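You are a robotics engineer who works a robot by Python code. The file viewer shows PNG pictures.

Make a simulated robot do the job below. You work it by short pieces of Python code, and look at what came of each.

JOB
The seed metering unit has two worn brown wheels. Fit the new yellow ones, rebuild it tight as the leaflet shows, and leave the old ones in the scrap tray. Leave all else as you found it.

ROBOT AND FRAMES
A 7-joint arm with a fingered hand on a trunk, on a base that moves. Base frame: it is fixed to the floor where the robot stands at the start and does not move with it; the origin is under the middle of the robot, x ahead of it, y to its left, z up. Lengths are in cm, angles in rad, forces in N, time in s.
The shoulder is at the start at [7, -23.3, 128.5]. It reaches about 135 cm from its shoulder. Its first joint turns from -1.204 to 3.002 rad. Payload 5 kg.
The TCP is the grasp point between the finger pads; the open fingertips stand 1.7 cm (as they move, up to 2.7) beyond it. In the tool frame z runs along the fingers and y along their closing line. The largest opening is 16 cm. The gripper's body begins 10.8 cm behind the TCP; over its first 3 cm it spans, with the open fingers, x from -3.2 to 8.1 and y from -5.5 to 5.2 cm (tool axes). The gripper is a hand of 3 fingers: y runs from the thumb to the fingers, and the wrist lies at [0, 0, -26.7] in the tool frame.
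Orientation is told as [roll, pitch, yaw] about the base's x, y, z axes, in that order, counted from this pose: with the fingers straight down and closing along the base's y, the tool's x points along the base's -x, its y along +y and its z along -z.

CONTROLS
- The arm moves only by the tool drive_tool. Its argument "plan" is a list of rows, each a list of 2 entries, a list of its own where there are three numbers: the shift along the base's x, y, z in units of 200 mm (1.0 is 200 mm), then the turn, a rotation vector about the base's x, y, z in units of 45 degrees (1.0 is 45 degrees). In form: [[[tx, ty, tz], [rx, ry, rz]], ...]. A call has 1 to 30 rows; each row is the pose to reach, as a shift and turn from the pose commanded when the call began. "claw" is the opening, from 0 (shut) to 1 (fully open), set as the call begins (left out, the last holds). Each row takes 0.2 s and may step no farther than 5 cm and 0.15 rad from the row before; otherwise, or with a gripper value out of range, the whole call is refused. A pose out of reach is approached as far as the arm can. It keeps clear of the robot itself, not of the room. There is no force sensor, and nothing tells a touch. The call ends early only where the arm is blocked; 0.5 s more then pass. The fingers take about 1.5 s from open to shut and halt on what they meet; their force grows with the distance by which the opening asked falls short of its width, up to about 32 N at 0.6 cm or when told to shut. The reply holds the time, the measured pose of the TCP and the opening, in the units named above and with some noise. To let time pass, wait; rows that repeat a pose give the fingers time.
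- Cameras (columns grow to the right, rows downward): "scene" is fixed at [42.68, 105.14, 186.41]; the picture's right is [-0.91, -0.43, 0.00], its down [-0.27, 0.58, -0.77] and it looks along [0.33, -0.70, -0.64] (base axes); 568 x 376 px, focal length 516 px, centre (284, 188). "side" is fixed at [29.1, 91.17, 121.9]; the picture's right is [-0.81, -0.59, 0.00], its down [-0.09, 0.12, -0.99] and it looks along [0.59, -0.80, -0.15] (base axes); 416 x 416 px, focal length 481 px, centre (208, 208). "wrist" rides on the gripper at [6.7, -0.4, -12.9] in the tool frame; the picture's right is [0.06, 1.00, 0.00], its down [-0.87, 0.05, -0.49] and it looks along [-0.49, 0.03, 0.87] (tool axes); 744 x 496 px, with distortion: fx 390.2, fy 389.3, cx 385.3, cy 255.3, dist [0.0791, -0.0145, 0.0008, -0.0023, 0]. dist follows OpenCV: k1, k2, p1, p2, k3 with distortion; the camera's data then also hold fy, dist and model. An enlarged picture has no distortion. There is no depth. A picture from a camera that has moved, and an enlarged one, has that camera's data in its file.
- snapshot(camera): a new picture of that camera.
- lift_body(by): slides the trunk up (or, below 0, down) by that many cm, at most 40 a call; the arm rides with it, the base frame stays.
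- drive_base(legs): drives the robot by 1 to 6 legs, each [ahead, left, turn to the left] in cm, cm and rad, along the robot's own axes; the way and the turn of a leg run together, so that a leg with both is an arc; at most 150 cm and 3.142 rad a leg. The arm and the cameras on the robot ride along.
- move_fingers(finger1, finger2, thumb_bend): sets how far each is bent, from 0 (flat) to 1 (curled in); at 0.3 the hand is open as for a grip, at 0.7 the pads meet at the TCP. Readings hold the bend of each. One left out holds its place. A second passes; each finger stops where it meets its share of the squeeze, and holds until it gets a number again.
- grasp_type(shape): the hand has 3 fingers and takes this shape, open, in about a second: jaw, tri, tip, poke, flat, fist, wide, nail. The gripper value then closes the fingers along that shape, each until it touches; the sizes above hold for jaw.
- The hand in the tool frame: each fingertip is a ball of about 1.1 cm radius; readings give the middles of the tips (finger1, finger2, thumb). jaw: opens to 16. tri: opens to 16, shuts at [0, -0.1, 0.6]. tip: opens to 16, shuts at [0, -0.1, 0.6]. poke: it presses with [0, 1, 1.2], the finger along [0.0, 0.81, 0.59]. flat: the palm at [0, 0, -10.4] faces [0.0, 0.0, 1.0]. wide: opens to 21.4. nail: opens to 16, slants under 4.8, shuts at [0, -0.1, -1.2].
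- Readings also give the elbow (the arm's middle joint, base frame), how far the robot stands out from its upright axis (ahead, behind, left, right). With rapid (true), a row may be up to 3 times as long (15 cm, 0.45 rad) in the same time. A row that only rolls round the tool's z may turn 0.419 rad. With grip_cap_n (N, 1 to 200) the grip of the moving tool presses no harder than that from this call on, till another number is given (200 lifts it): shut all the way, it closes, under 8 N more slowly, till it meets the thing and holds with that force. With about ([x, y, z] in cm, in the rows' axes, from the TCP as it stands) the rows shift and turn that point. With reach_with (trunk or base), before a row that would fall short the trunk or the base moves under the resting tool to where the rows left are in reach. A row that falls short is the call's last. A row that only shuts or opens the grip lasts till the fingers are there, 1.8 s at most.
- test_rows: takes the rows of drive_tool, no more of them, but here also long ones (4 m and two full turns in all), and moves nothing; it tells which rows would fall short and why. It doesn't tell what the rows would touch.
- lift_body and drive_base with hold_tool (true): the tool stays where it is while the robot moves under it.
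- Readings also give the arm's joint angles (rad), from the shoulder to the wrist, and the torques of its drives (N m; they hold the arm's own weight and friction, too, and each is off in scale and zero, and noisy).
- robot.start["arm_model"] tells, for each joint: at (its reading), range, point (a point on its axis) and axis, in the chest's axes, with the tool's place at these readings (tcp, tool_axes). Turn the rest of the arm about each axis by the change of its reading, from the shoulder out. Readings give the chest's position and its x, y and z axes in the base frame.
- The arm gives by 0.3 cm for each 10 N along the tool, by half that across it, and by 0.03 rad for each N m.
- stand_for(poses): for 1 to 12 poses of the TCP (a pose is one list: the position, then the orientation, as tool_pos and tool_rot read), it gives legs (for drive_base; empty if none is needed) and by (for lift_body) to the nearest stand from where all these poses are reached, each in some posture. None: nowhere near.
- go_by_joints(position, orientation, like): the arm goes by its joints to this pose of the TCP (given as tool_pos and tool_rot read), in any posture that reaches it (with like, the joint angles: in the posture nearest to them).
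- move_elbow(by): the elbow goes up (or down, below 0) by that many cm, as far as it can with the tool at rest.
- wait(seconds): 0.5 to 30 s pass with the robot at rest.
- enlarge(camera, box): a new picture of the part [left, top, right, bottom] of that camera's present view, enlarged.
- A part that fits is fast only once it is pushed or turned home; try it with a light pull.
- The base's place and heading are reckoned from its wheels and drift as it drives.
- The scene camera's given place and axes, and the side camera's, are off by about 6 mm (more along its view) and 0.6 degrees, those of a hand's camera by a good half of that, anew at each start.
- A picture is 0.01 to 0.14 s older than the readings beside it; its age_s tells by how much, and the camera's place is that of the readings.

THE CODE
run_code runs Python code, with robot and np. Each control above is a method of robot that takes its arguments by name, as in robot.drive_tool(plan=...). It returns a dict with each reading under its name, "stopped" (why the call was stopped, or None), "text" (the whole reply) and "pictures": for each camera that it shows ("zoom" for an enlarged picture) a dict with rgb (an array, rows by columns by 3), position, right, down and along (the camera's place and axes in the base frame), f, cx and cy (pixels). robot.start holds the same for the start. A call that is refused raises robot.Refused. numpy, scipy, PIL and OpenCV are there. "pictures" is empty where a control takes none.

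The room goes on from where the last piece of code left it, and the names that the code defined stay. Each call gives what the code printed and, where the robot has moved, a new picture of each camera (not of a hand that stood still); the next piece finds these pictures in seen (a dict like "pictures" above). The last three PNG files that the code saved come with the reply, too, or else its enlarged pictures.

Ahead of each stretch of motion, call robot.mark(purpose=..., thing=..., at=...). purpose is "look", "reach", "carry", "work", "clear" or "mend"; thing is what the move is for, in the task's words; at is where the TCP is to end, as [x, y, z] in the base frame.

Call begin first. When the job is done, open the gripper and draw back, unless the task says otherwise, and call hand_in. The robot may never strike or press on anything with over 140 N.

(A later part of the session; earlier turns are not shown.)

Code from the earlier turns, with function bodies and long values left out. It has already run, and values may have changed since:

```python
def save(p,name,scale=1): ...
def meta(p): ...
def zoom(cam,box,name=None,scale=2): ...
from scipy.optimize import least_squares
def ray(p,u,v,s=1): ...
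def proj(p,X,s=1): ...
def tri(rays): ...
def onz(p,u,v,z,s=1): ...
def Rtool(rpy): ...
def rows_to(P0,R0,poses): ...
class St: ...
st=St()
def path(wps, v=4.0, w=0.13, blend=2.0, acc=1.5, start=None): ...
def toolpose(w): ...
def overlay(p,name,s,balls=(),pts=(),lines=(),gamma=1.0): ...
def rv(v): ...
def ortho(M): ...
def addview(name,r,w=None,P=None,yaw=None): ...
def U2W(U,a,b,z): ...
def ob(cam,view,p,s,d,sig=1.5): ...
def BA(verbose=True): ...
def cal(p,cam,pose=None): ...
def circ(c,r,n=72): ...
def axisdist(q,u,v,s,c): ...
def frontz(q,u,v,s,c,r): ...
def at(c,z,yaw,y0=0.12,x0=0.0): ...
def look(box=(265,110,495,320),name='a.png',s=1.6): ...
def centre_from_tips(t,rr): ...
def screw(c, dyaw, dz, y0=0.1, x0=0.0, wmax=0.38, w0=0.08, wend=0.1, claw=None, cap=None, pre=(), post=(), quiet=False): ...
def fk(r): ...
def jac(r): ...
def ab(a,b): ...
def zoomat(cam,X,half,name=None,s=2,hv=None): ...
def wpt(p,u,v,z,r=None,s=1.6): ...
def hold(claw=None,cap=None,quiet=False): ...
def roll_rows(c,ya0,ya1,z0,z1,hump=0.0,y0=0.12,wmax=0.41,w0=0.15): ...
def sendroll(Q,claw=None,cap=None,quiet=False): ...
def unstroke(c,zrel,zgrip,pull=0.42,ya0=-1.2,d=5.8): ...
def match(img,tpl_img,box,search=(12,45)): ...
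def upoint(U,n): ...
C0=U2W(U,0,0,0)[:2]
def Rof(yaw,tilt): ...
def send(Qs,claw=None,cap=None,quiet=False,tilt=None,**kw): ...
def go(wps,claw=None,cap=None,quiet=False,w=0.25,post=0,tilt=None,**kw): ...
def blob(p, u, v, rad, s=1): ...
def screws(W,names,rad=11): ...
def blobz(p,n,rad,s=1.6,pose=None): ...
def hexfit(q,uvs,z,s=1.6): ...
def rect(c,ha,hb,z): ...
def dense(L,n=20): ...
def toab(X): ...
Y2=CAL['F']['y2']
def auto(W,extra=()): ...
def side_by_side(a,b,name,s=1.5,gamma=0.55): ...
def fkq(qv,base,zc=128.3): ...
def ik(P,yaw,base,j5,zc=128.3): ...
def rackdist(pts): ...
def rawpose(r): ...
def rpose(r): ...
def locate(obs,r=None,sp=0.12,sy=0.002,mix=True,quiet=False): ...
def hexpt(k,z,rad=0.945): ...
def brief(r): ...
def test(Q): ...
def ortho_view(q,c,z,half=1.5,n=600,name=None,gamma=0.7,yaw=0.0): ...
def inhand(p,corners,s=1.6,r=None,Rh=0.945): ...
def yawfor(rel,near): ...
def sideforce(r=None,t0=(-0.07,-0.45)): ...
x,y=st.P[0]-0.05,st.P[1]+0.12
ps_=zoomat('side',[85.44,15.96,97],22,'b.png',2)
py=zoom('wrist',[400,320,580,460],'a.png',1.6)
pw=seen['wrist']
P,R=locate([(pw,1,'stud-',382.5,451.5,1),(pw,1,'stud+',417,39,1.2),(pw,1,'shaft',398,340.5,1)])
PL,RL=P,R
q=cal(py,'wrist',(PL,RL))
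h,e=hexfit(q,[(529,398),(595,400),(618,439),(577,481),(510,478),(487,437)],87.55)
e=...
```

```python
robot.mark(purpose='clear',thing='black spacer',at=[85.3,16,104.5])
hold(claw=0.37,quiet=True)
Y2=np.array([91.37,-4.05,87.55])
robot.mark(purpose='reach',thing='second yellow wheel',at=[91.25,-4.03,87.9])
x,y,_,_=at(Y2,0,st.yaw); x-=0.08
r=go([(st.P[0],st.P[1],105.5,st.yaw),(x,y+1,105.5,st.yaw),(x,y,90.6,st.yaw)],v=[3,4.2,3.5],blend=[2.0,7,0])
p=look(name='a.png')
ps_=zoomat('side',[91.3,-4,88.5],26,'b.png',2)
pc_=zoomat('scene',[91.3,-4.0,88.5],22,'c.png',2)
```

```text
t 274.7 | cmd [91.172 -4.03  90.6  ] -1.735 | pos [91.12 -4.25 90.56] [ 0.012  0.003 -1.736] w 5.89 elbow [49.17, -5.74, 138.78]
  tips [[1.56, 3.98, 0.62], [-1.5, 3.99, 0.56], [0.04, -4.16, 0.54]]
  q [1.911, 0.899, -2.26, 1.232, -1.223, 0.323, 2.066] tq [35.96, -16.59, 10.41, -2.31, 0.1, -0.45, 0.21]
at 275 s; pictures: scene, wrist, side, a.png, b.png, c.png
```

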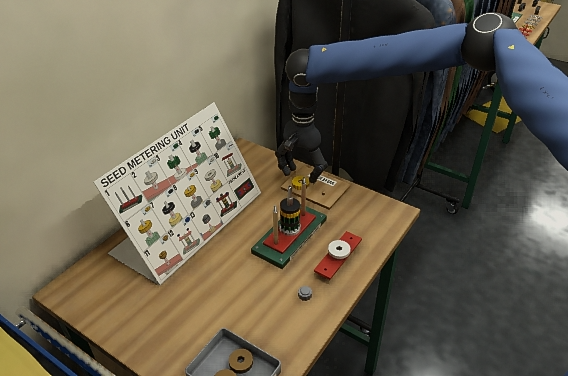

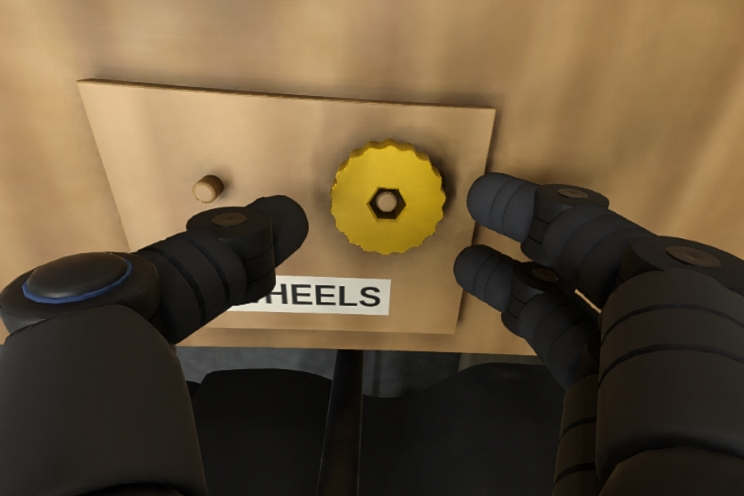

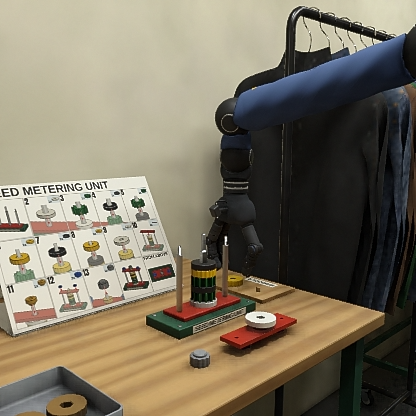

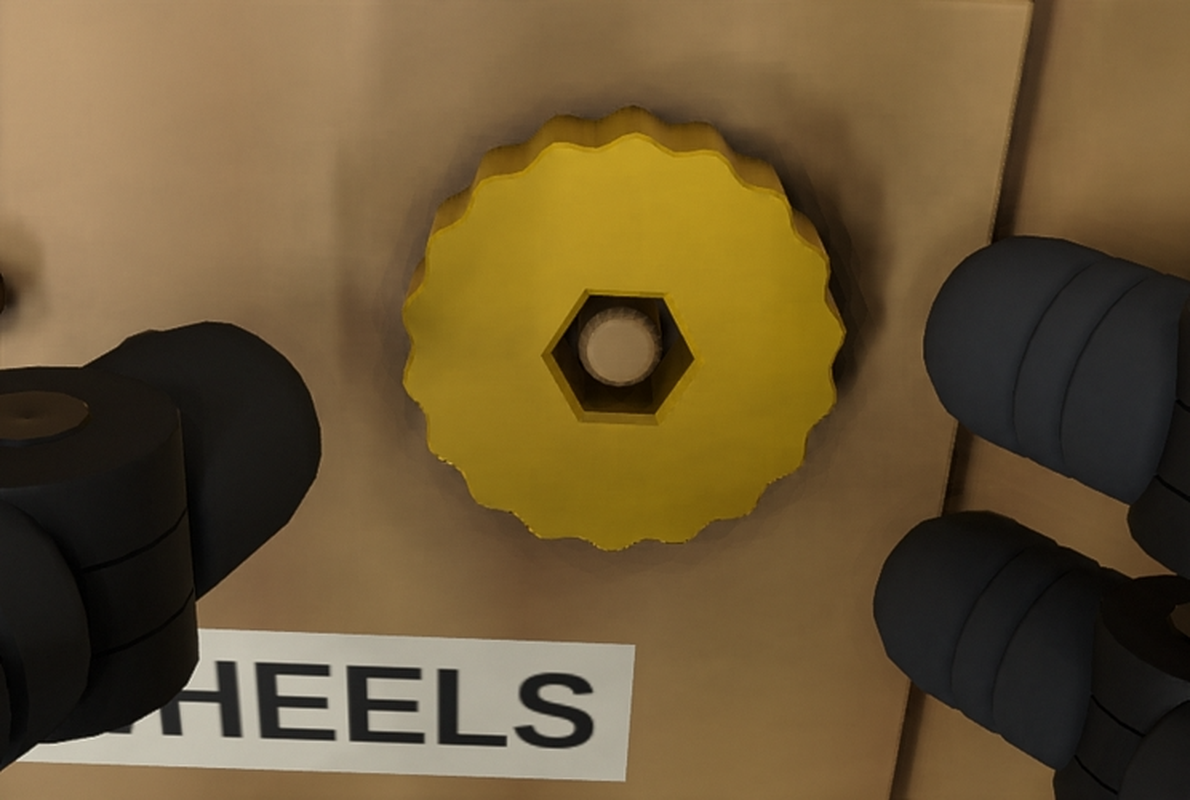

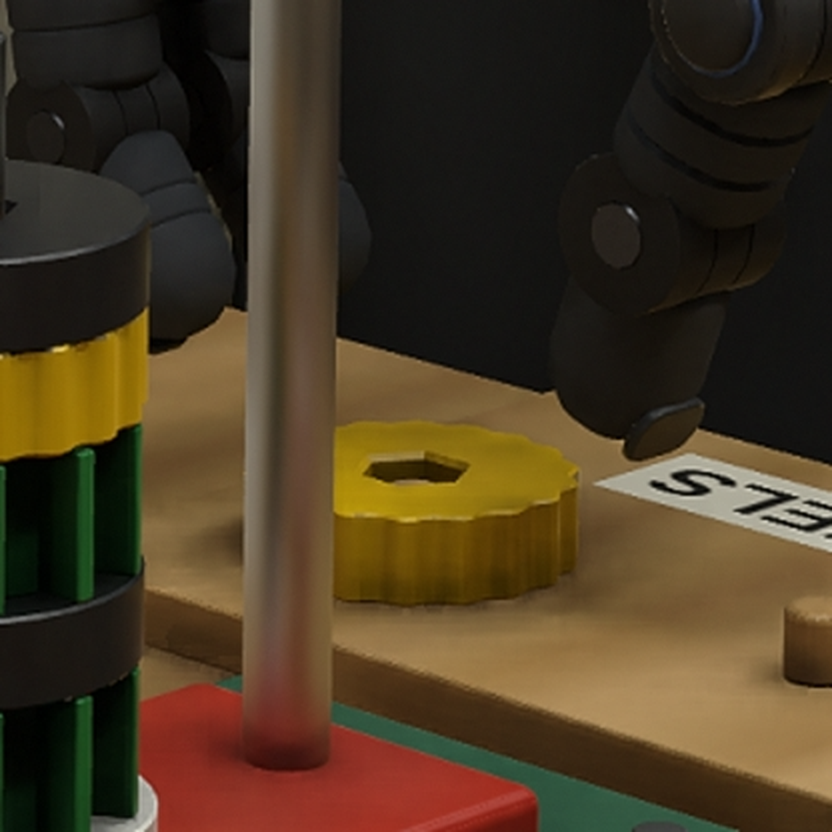

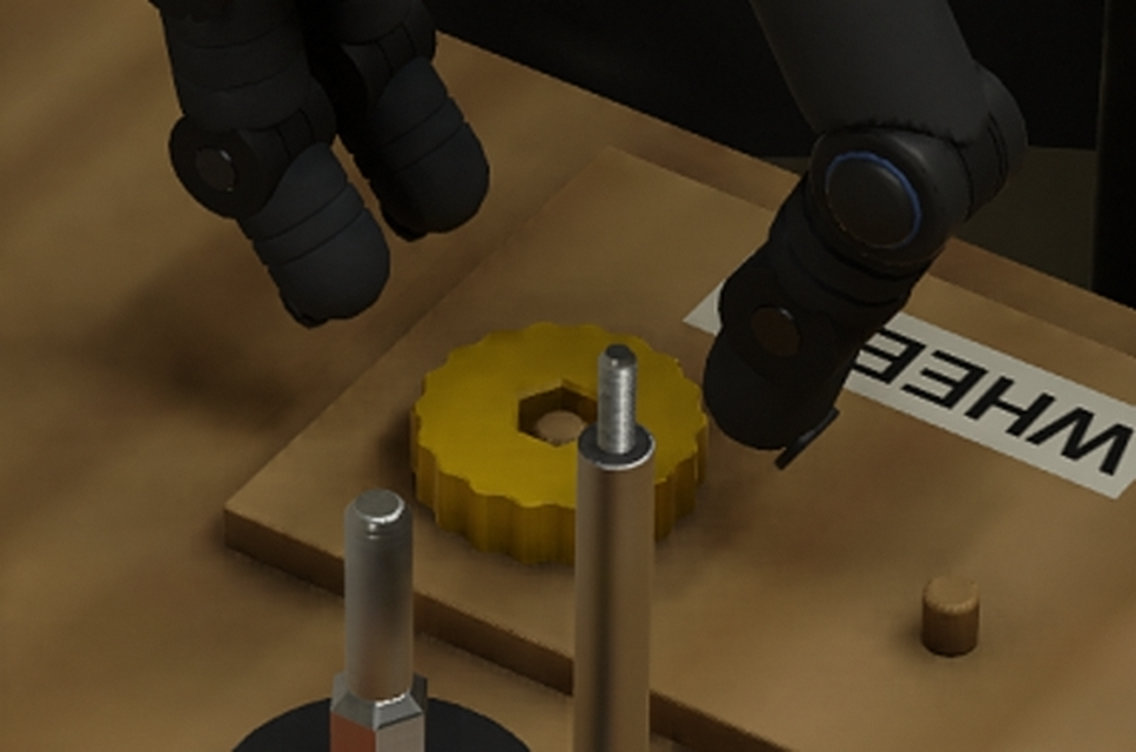

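```python
P,R=rpose(st.last); q=cal(p,'wrist',(P,R))
cs=[(585,288),(668,291),(699,359),(658,424),(578,421),(541,355)]
for z in (87.45,87.55,87.65):
    h,e=hexfit(q,cs,z); print(z,h,e,R.T@(np.r_[h[:2],z]-P))
# outer tooth tips
tt=[(637,133),(846,333),(612,551),(403,381),(403,318),(835,400)]
for z in (87.45,87.55,87.65):
    X=np.array([onz(q,u,v,z,1.6)[:2] for u,v in tt]); print(z,least_squares(lambda c:np.linalg.norm(X-c[:2],axis=1)-c[2],[*X.mean(0),2.6]).x)
print(P, [np.round(R.T@(onz(q,u,v,86.17,1.6)-P),2) for u,v in [(1000,200),(900,750)]])
```

```text
87.45 [91.191 -4.157 -0.148  0.939] 0.03563275941434085 [0.09  0.019 3.111]
87.55 [91.193 -4.117 -0.148  0.933] 0.03541329042083419 [0.13  0.016 3.011]
87.65 [91.195 -4.077 -0.148  0.927] 0.03519381569945779 [0.17  0.013 2.911]
87.45 [91.211 -4.155  2.574]
87.55 [91.213 -4.115  2.558]
87.65 [91.215 -4.075  2.542]
[91.119 -4.245 90.56 ] [array([1.84, 4.43, 4.45]), array([-6.27,  4.52,  4.43])]
at 275 s; pictures: none, as the robot has not moved
```

```python
print(tri([ray(cal(ps_,'side'),637,460,2),ray(cal(pc_,'scene'),783,468,2)]))
print(tri([ray(cal(ps_,'side'),415,468,2),ray(cal(pc_,'scene'),564,413,2)]))
print(tri([ray(cal(ps_,'side'),617,235,2),ray(cal(pc_,'scene'),776,331,2)]))
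```

```text
(array([86.663, -2.943, 88.804]), [0.03, 0.03])
(array([91.307, -4.124, 87.548]), [0.0, 0.0])
(array([86.551, -2.097, 92.441]), [0.01, 0.01])
at 275 s; pictures: none, as the robot has not moved
```

```python
x,y=st.P[0]-0.1,st.P[1]+0.14
r=go([(x,y,89.5,st.yaw),(x,y,87.92,st.yaw)],v=[1.2,0.9],blend=[0.4,0])
p=look(name='a.png')
ps_=zoomat('side',[91.3,-4,87.5],26,'b.png',2)
pc_=zoomat('scene',[91.3,-4.0,87.5],22,'c.png',2)
print(sideforce())
```

```text
t 275.9 | cmd [91.072 -3.89  87.92 ] -1.735 | pos [91.08 -3.83 87.93] [ 0.012  0.005 -1.736] w 5.89 elbow [49.3, -6.09, 137.3]
  tips [[1.56, 3.98, 0.62], [-1.5, 3.99, 0.56], [0.04, -4.16, 0.54]]
  q [1.871, 0.899, -2.248, 1.23, -1.196, 0.307, 2.075] tq [34.6, -14.35, 10.43, -2.77, 0.01, -0.45, 0.22]
[0.216 0.078]
at 276 s; pictures: scene, wrist, side, a.png, b.png, c.png
```

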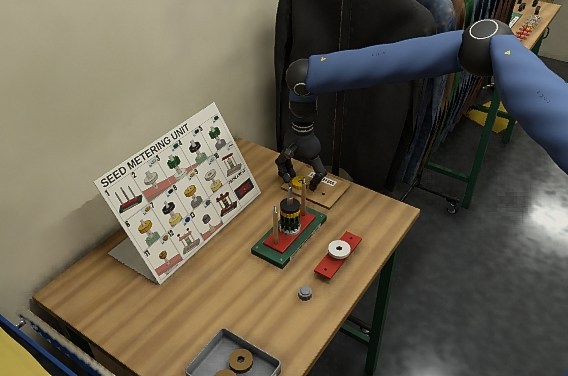

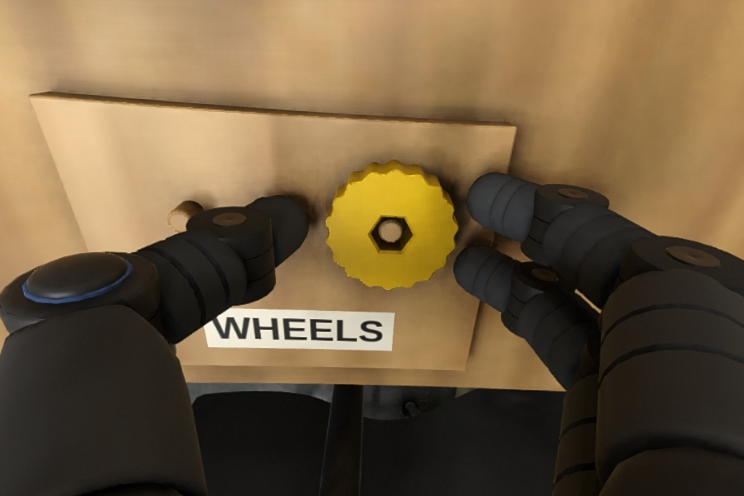

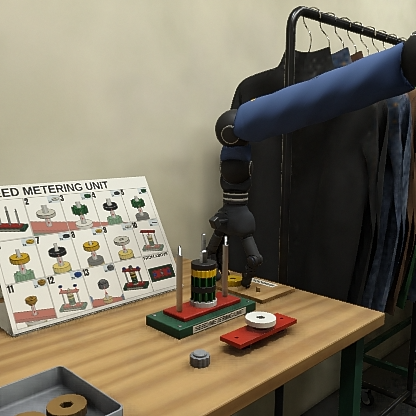

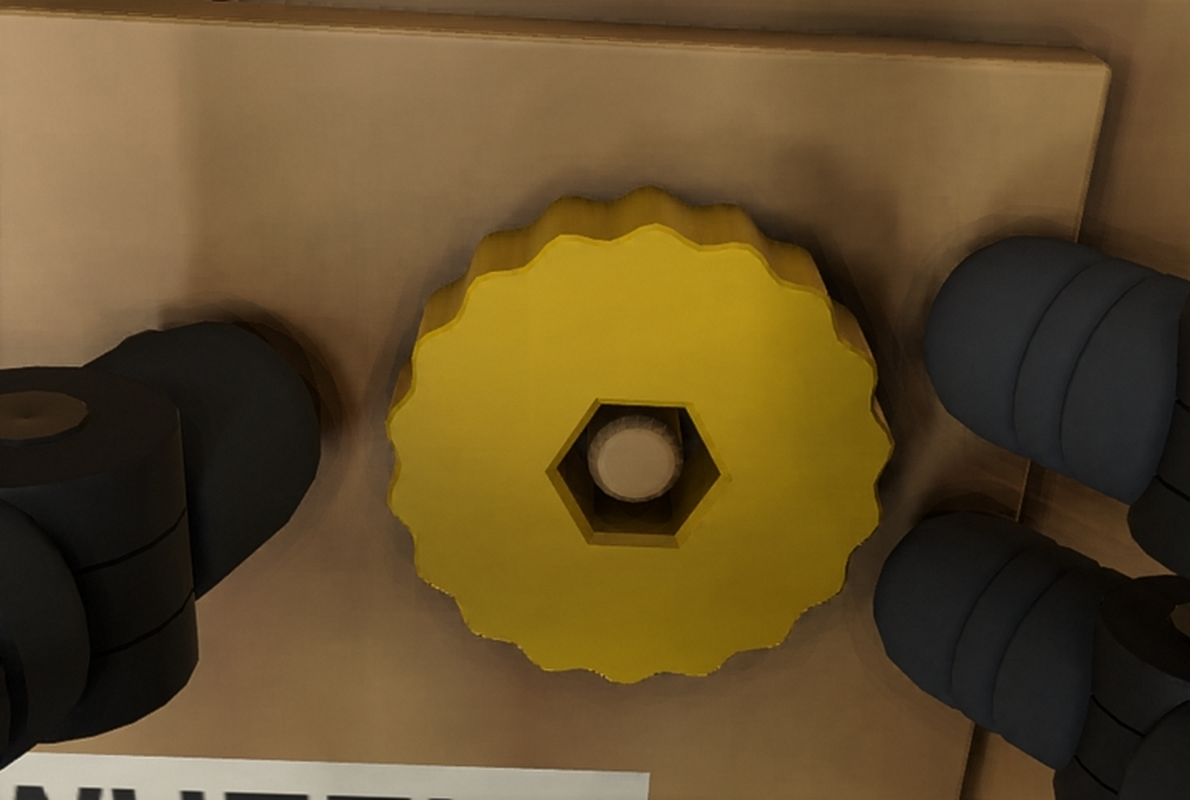

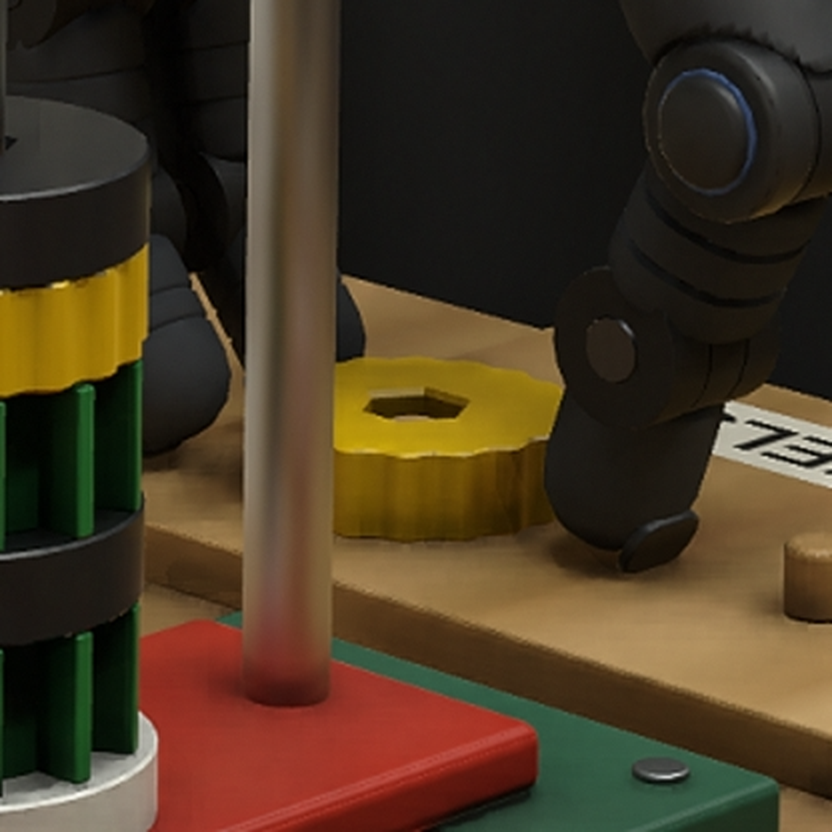

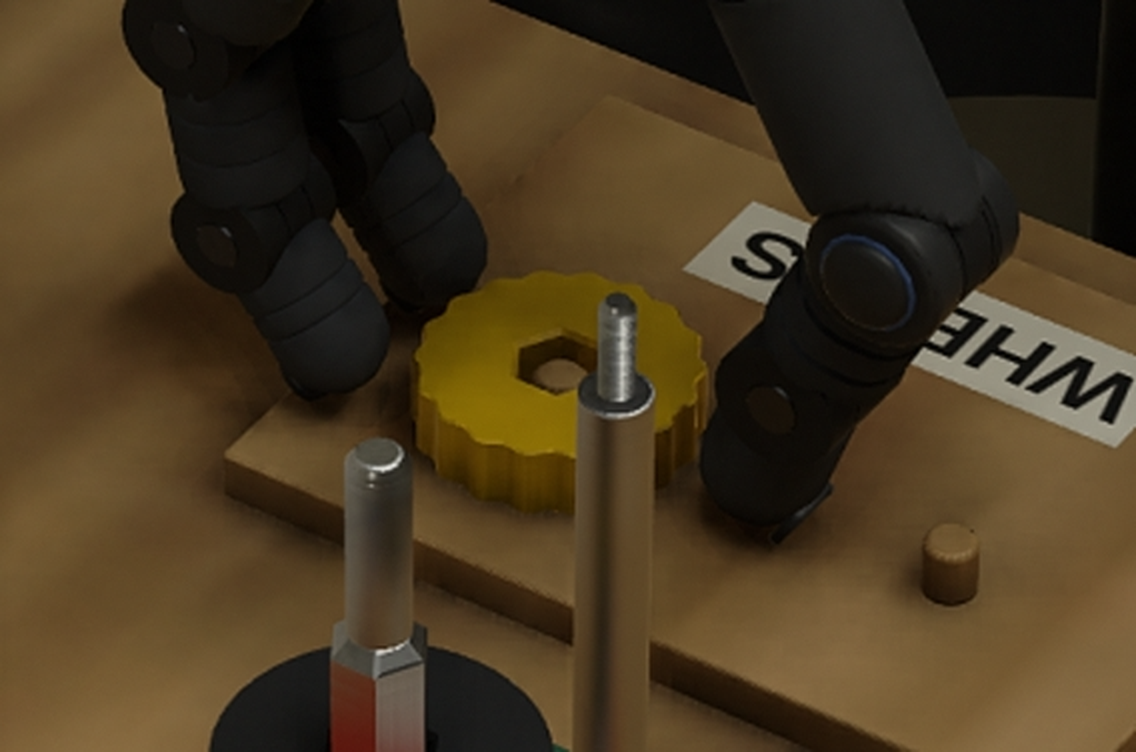

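```python
r=hold(claw=0.0,cap=12); print(centre_from_tips(r['fingertips'],3.7), sideforce())
robot.mark(purpose='carry',thing='second yellow wheel',at=[85.3,15.98,98.5])
p=look(name='a.png')
```

```text
t 277.0 | cmd [91.072 -3.89  87.92 ] -1.735 | pos [91.07 -3.82 87.95] [ 0.014  0.005 -1.736] w 4.41 elbow [49.3, -6.09, 137.3]
  tips [[1.39, 3.2, 0.6], [-1.52, 3.27, 0.58], [0.06, -3.38, 0.55]]
  q [1.871, 0.901, -2.248, 1.23, -1.194, 0.307, 2.075] tq [34.9, -14.21, 11.03, -3.68, 0.0, -0.49, 0.16]
[-0.141  0.085  3.471] [ 0.24  -0.074]
at 277 s; pictures: scene, wrist, side, a.png
```

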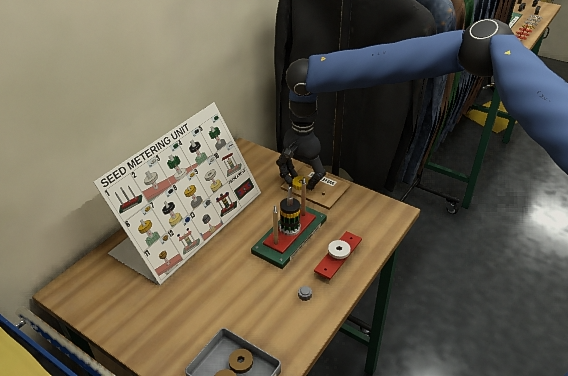

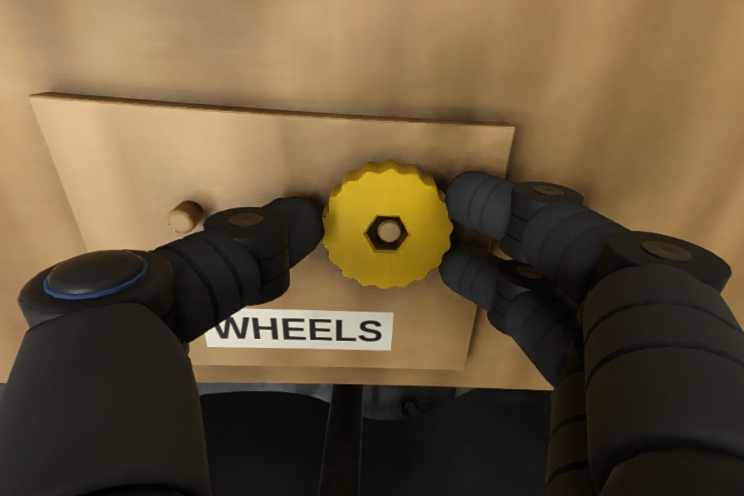

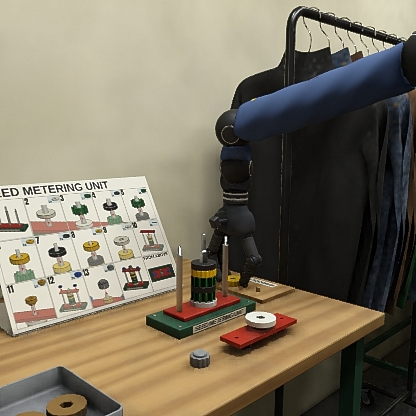

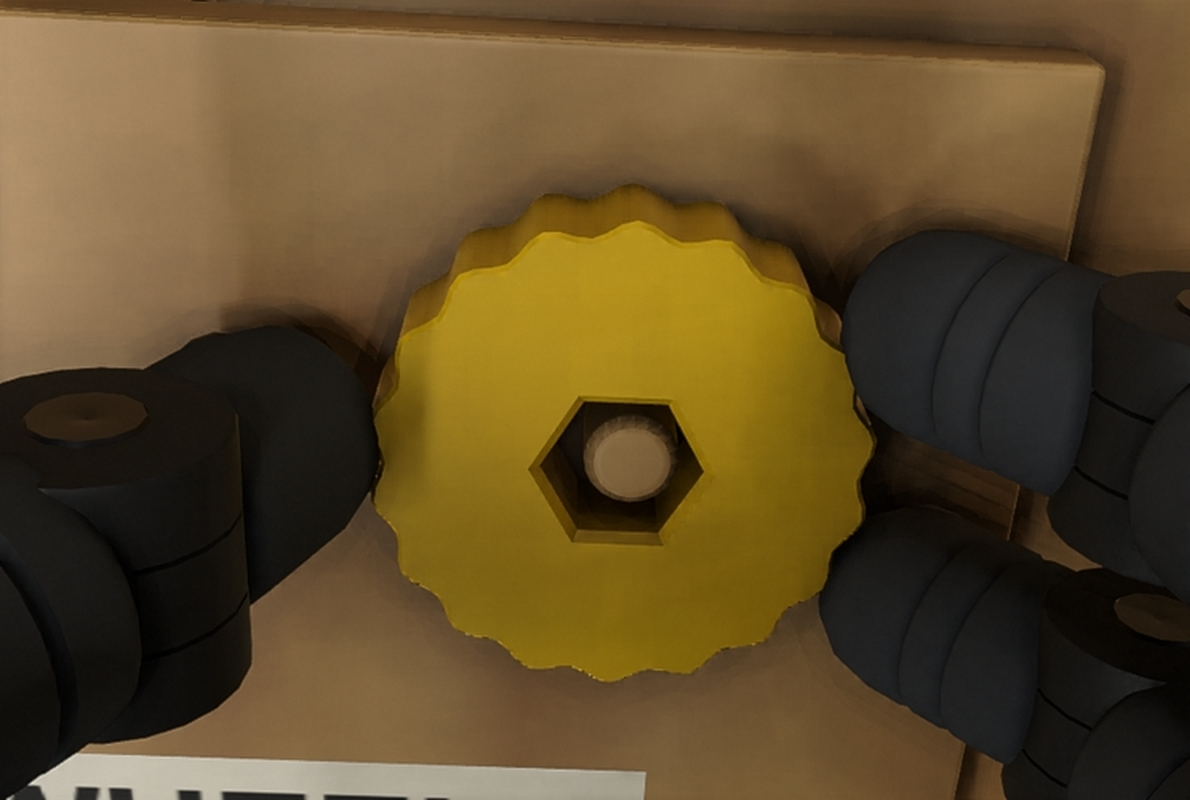

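```python
t,rel=inhand(p,[(579,395),(676,398),(713,473),(663,546),(570,542),(527,468)])
ya=yawfor(rel,-1.7)-0.005; print(ya)
x,y=84.88,15.98
wps=[(st.P[0],st.P[1],92,st.yaw),(st.P[0]-0.5,st.P[1]+1,106.7,ya),(x,y,106.7,ya),(x,y,105.3,ya)]
r=go(wps,v=[1.8,4,4,1.5],blend=[1.5,4,1.2,0],w=0.14)
p=look(name='a.png')
ps_=zoomat('side',[85.44,15.96,102.5],22,'b.png',2)
pc_=zoomat('scene',[85.44,15.96,103],20,'c.png',2)
```

```text
top centre in tool [-0.031  0.006  0.36 ] hex-yaw 0.5350401213373448 err 0.03
-1.7422376725339423
t 280.1 | cmd [ 84.88  15.98 105.3 ] -1.742 | pos [ 84.94  16.02 105.51] [ 0.014 -0.001 -1.745] w 4.21 elbow [46.91, -3.73, 149.44]
  tips [[1.39, 3.2, 0.6], [-1.52, 3.27, 0.58], [0.01, -3.34, 0.52]]
  q [2.173, 0.843, -2.234, 1.663, -1.337, 0.349, 2.487] tq [32.85, -20.71, 12.48, -3.57, 0.1, -0.42, 0.08]
at 280 s; pictures: scene, wrist, side, a.png, b.png, c.png
```

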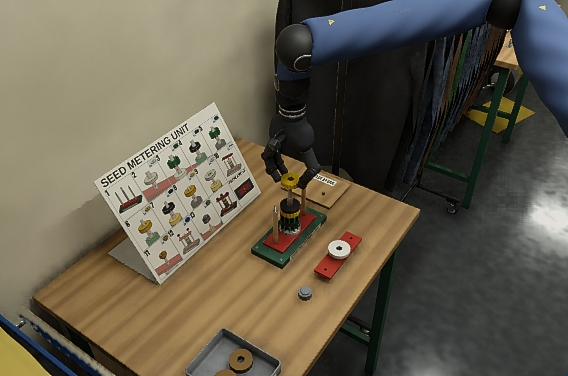

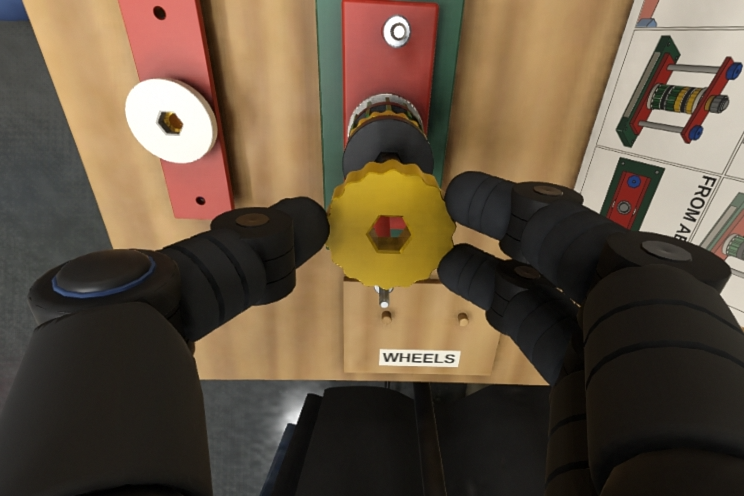

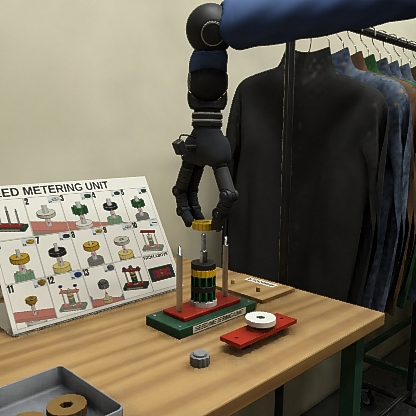

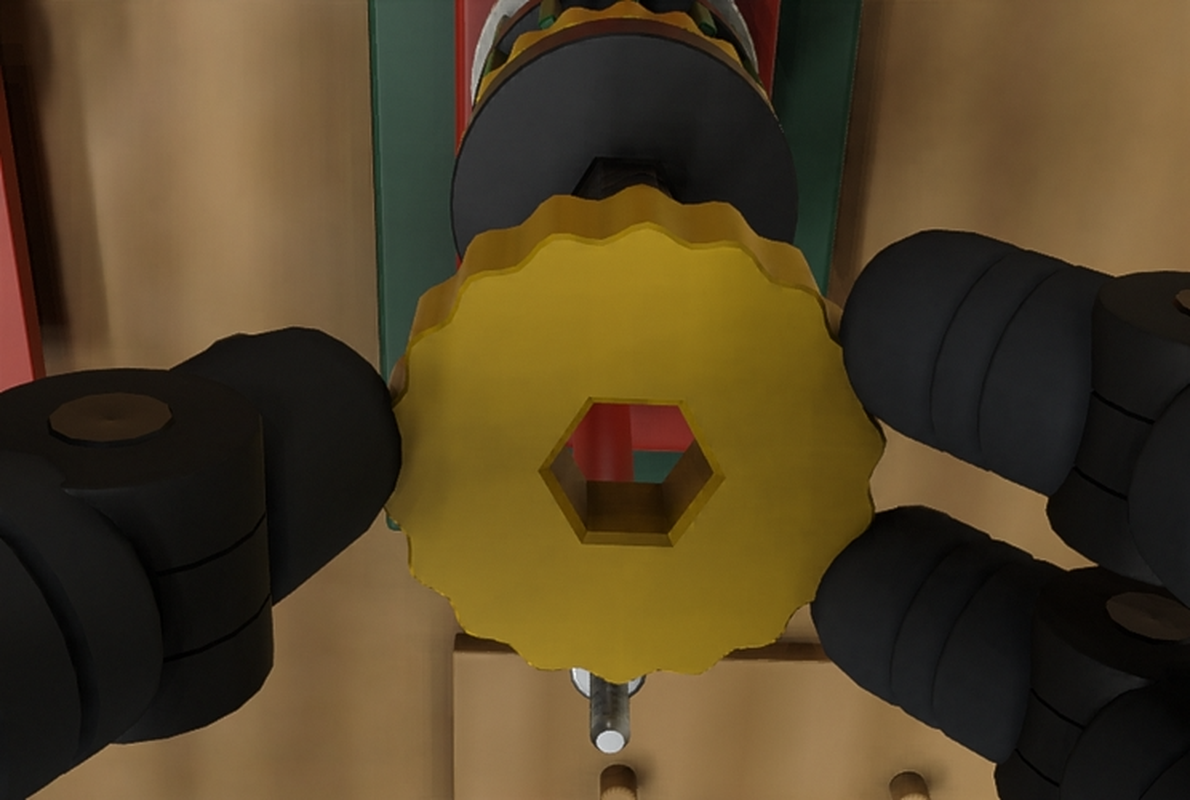

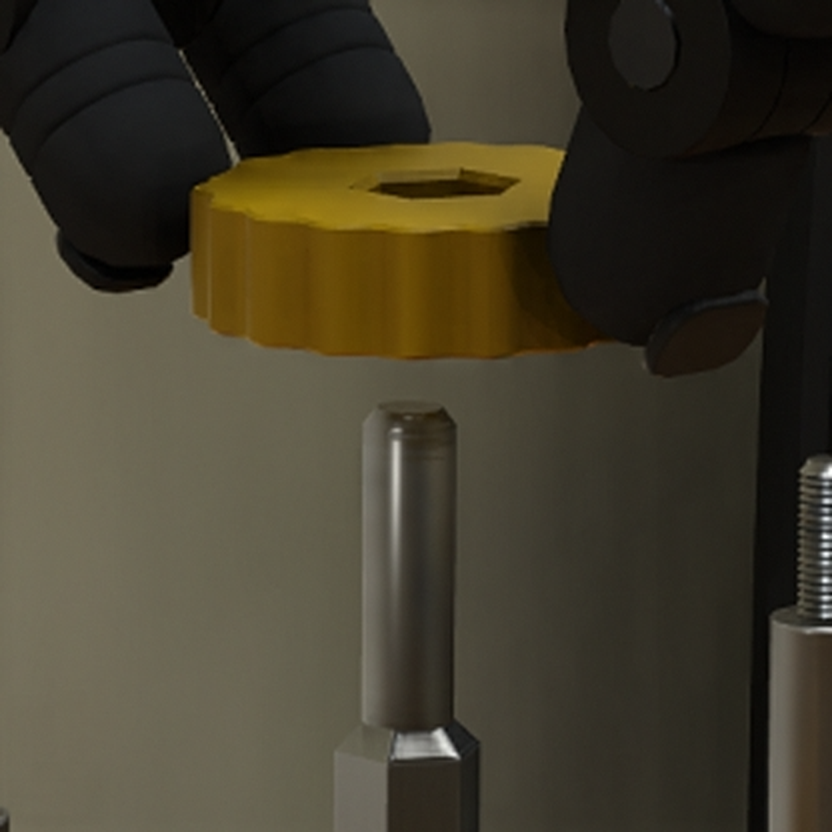

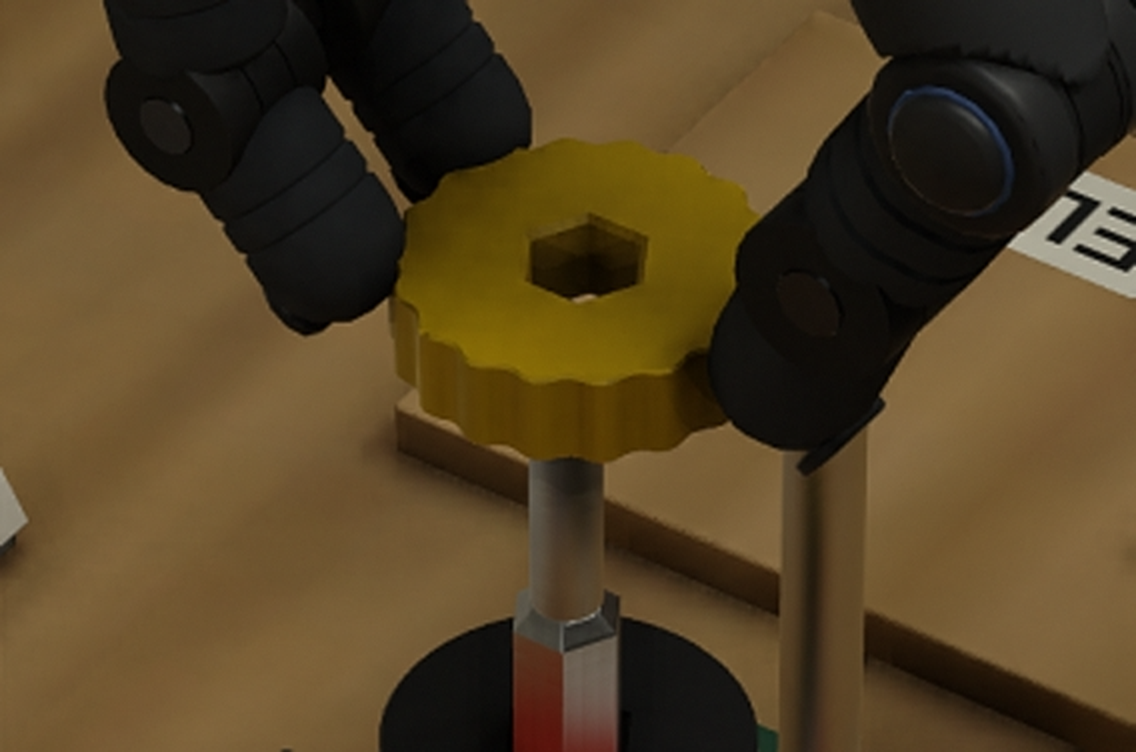

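```python
t,rel=inhand(p,[(589,396),(687,399),(725,477),(673,547),(581,544),(538,469)])
X,e=tri([ray(cal(ps_,'side'),434,184,2),ray(cal(pc_,'scene'),588,258,2)]); print('tri',X,e)
pw=seen['wrist']
P,R=locate([(p,1.6,'stud-',610,741,2),(pw,1,'stud+',398.5,31,1.2)])
print('centre',P+R@t, 'hexdir',(np.arctan2(-R[1,0],-R[0,0])+rel+0.155+np.pi/6)%(np.pi/3)-np.pi/6)
```

```text
top centre in tool [-0.003  0.112  0.278] hex-yaw 0.5322442920319534 err 0.014
tri [ 85.219  15.808 105.1  ] [0.03, 0.03]
located [ 85.177  15.842 105.52 ] drot [-0. -0. -0.] sd [0.026 0.035 0.06  0.002] res [ 0.2  0.3  0.6 -0. ]
centre [ 85.291  15.819 105.244] hexdir -0.010721725130921733
at 280 s; pictures: none, as the robot has not moved
```

```python
x,y=st.P[0]+0.16,st.P[1]+0.10; ya=st.yaw+0.008
r=go([(x,y,104.6,ya),(x,y,101.2,ya)],v=[0.6,1.2],blend=[0.2,0])
p=look(name='a.png')
ps_=zoomat('side',[85.44,15.96,100.5],22,'b.png',2)
pc_=zoomat('scene',[85.44,15.96,100.5],20,'c.png',2)
print(sideforce())
```

```text
t 281.6 | cmd [ 85.04  16.08 101.2 ] -1.734 | pos [ 85.09  16.18 101.28] [ 0.013  0.004 -1.735] w 4.21 elbow [48.04, -3.96, 147.08]
  tips [[1.39, 3.2, 0.6], [-1.52, 3.27, 0.58], [0.01, -3.34, 0.52]]
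  q [2.126, 0.845, -2.246, 1.667, -1.286, 0.316, 2.494] tq [33.62, -19.08, 12.06, -3.14, -0.11, -0.54, 0.2]
[ 0.15  -0.323]
at 282 s; pictures: scene, wrist, side, a.png, b.png, c.png
```

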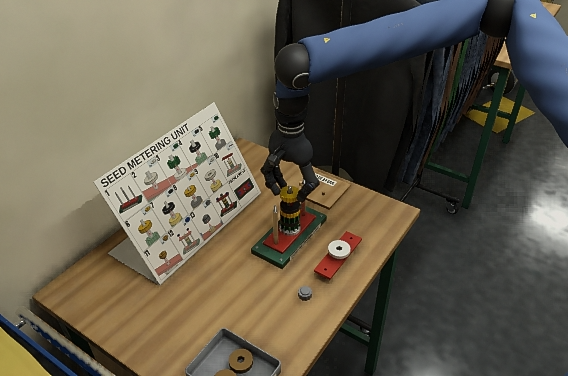

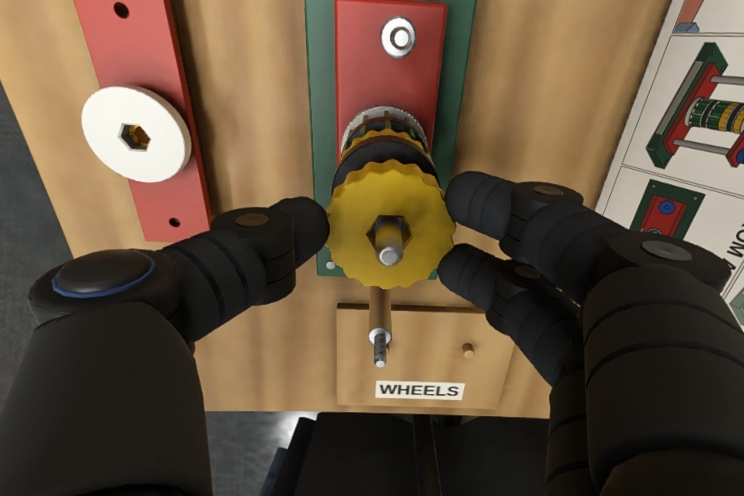

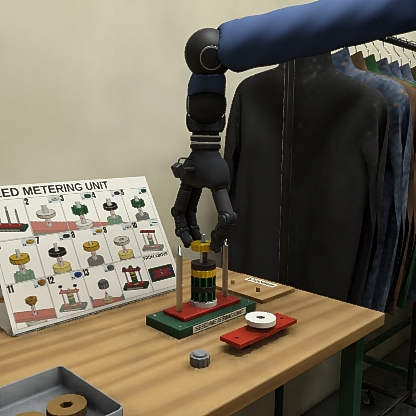

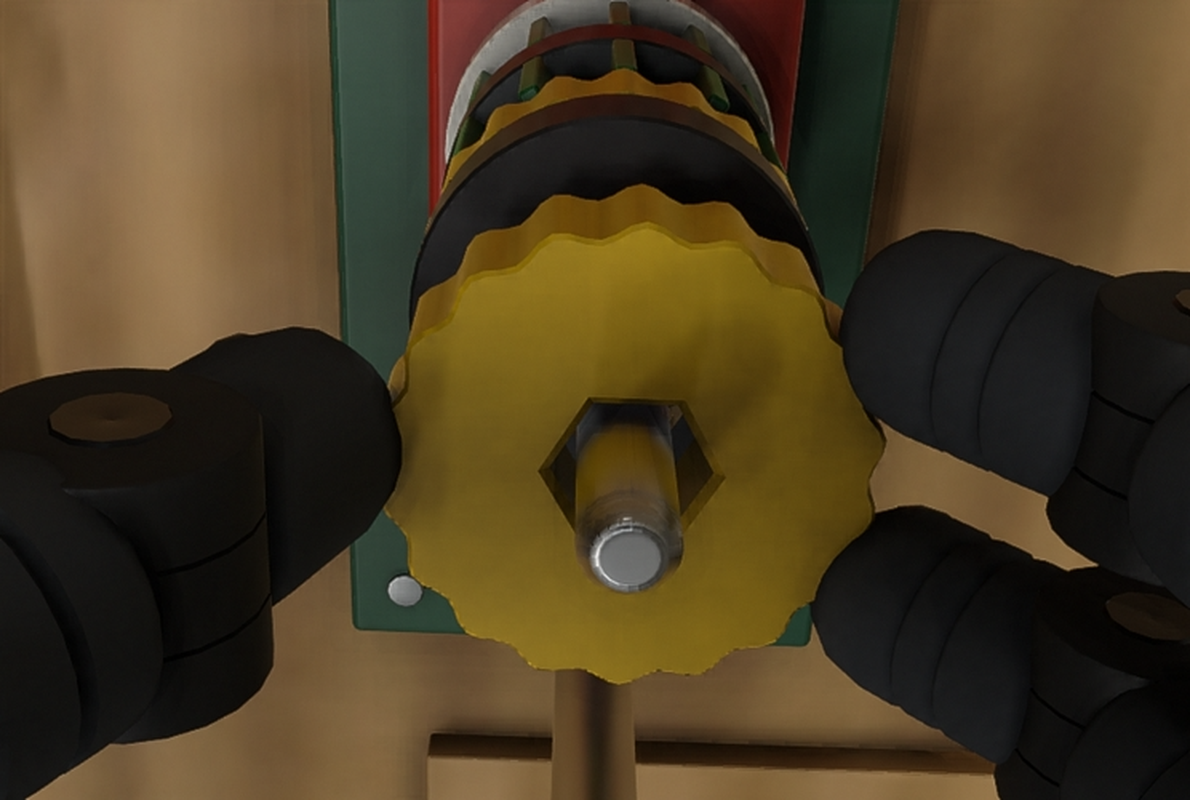

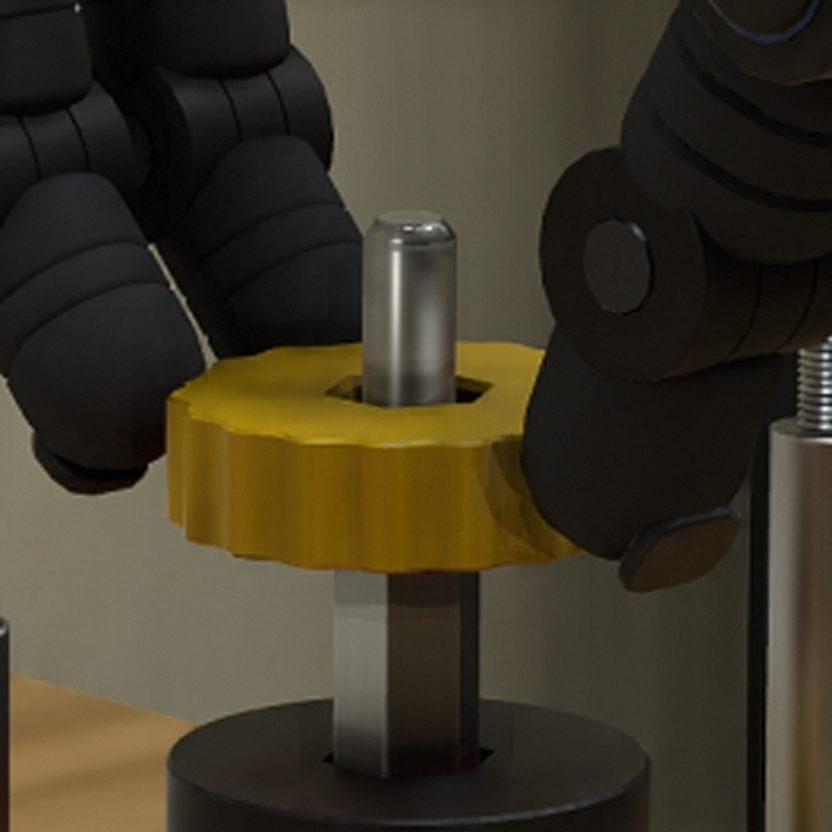

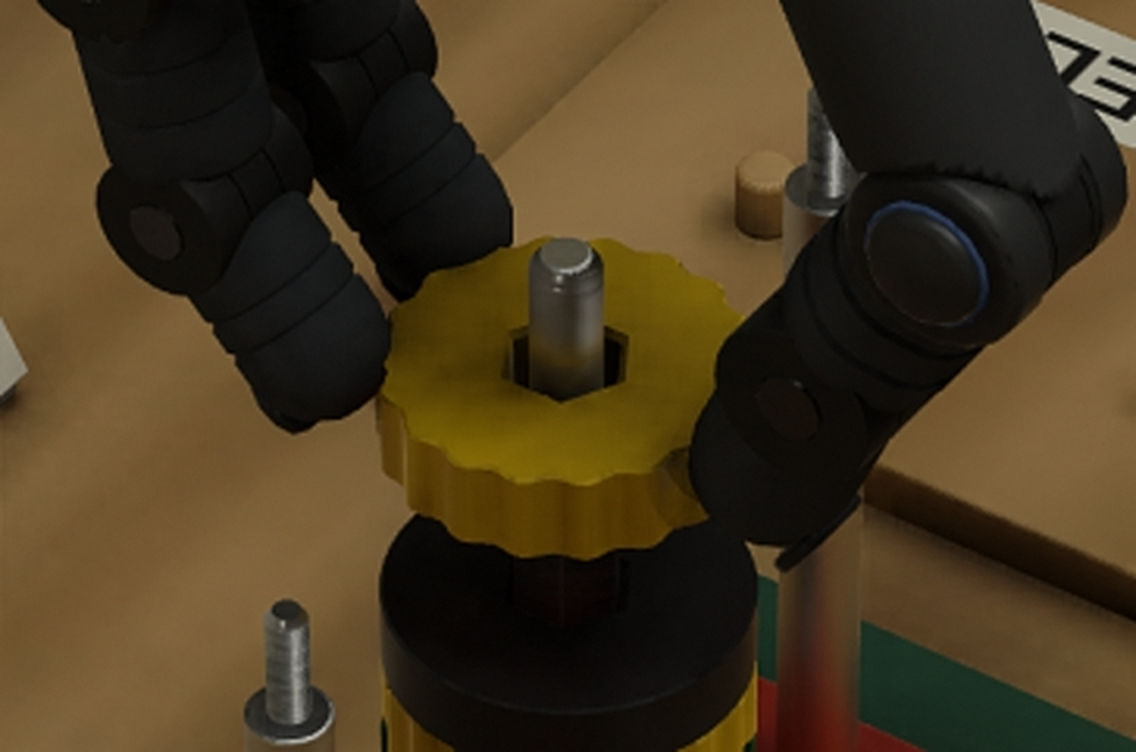

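```python
X,e=tri([ray(cal(ps_,'side'),409,390,2),ray(cal(pc_,'scene'),566,358,2)]); print('tri',X,e)
x,y=st.P[0]-0.02,st.P[1]+0.0
r=go([(x,y,99.9,st.yaw),(x,y,98.35,st.yaw)],v=[0.45,0.6],blend=[0.2,0],post=1)
print(sideforce())
p=look(name='a.png')
ps_=zoomat('side',[85.44,15.96,98],22,'b.png',2)
pc_=zoomat('scene',[70.7,18.25,88.5],24,'c.png',2)
```

```text
tri [ 85.468  15.919 100.818] [0.01, 0.01]
t 283.1 | cmd [85.02 16.08 98.35] -1.734 | pos [85.17 16.17 98.63] [ 0.016  0.003 -1.735] w 4.21 elbow [48.59, -4.39, 145.76]
  tips [[1.45, 3.04, 0.62], [-1.51, 3.23, 0.62], [0.01, -3.34, 0.52]]
  q [2.086, 0.852, -2.241, 1.67, -1.26, 0.286, 2.501] tq [29.73, -17.18, 9.63, -2.2, -0.43, -0.65, 0.1]
[-0.218 -1.254]
at 283 s; pictures: scene, wrist, side, a.png, b.png, c.png
```

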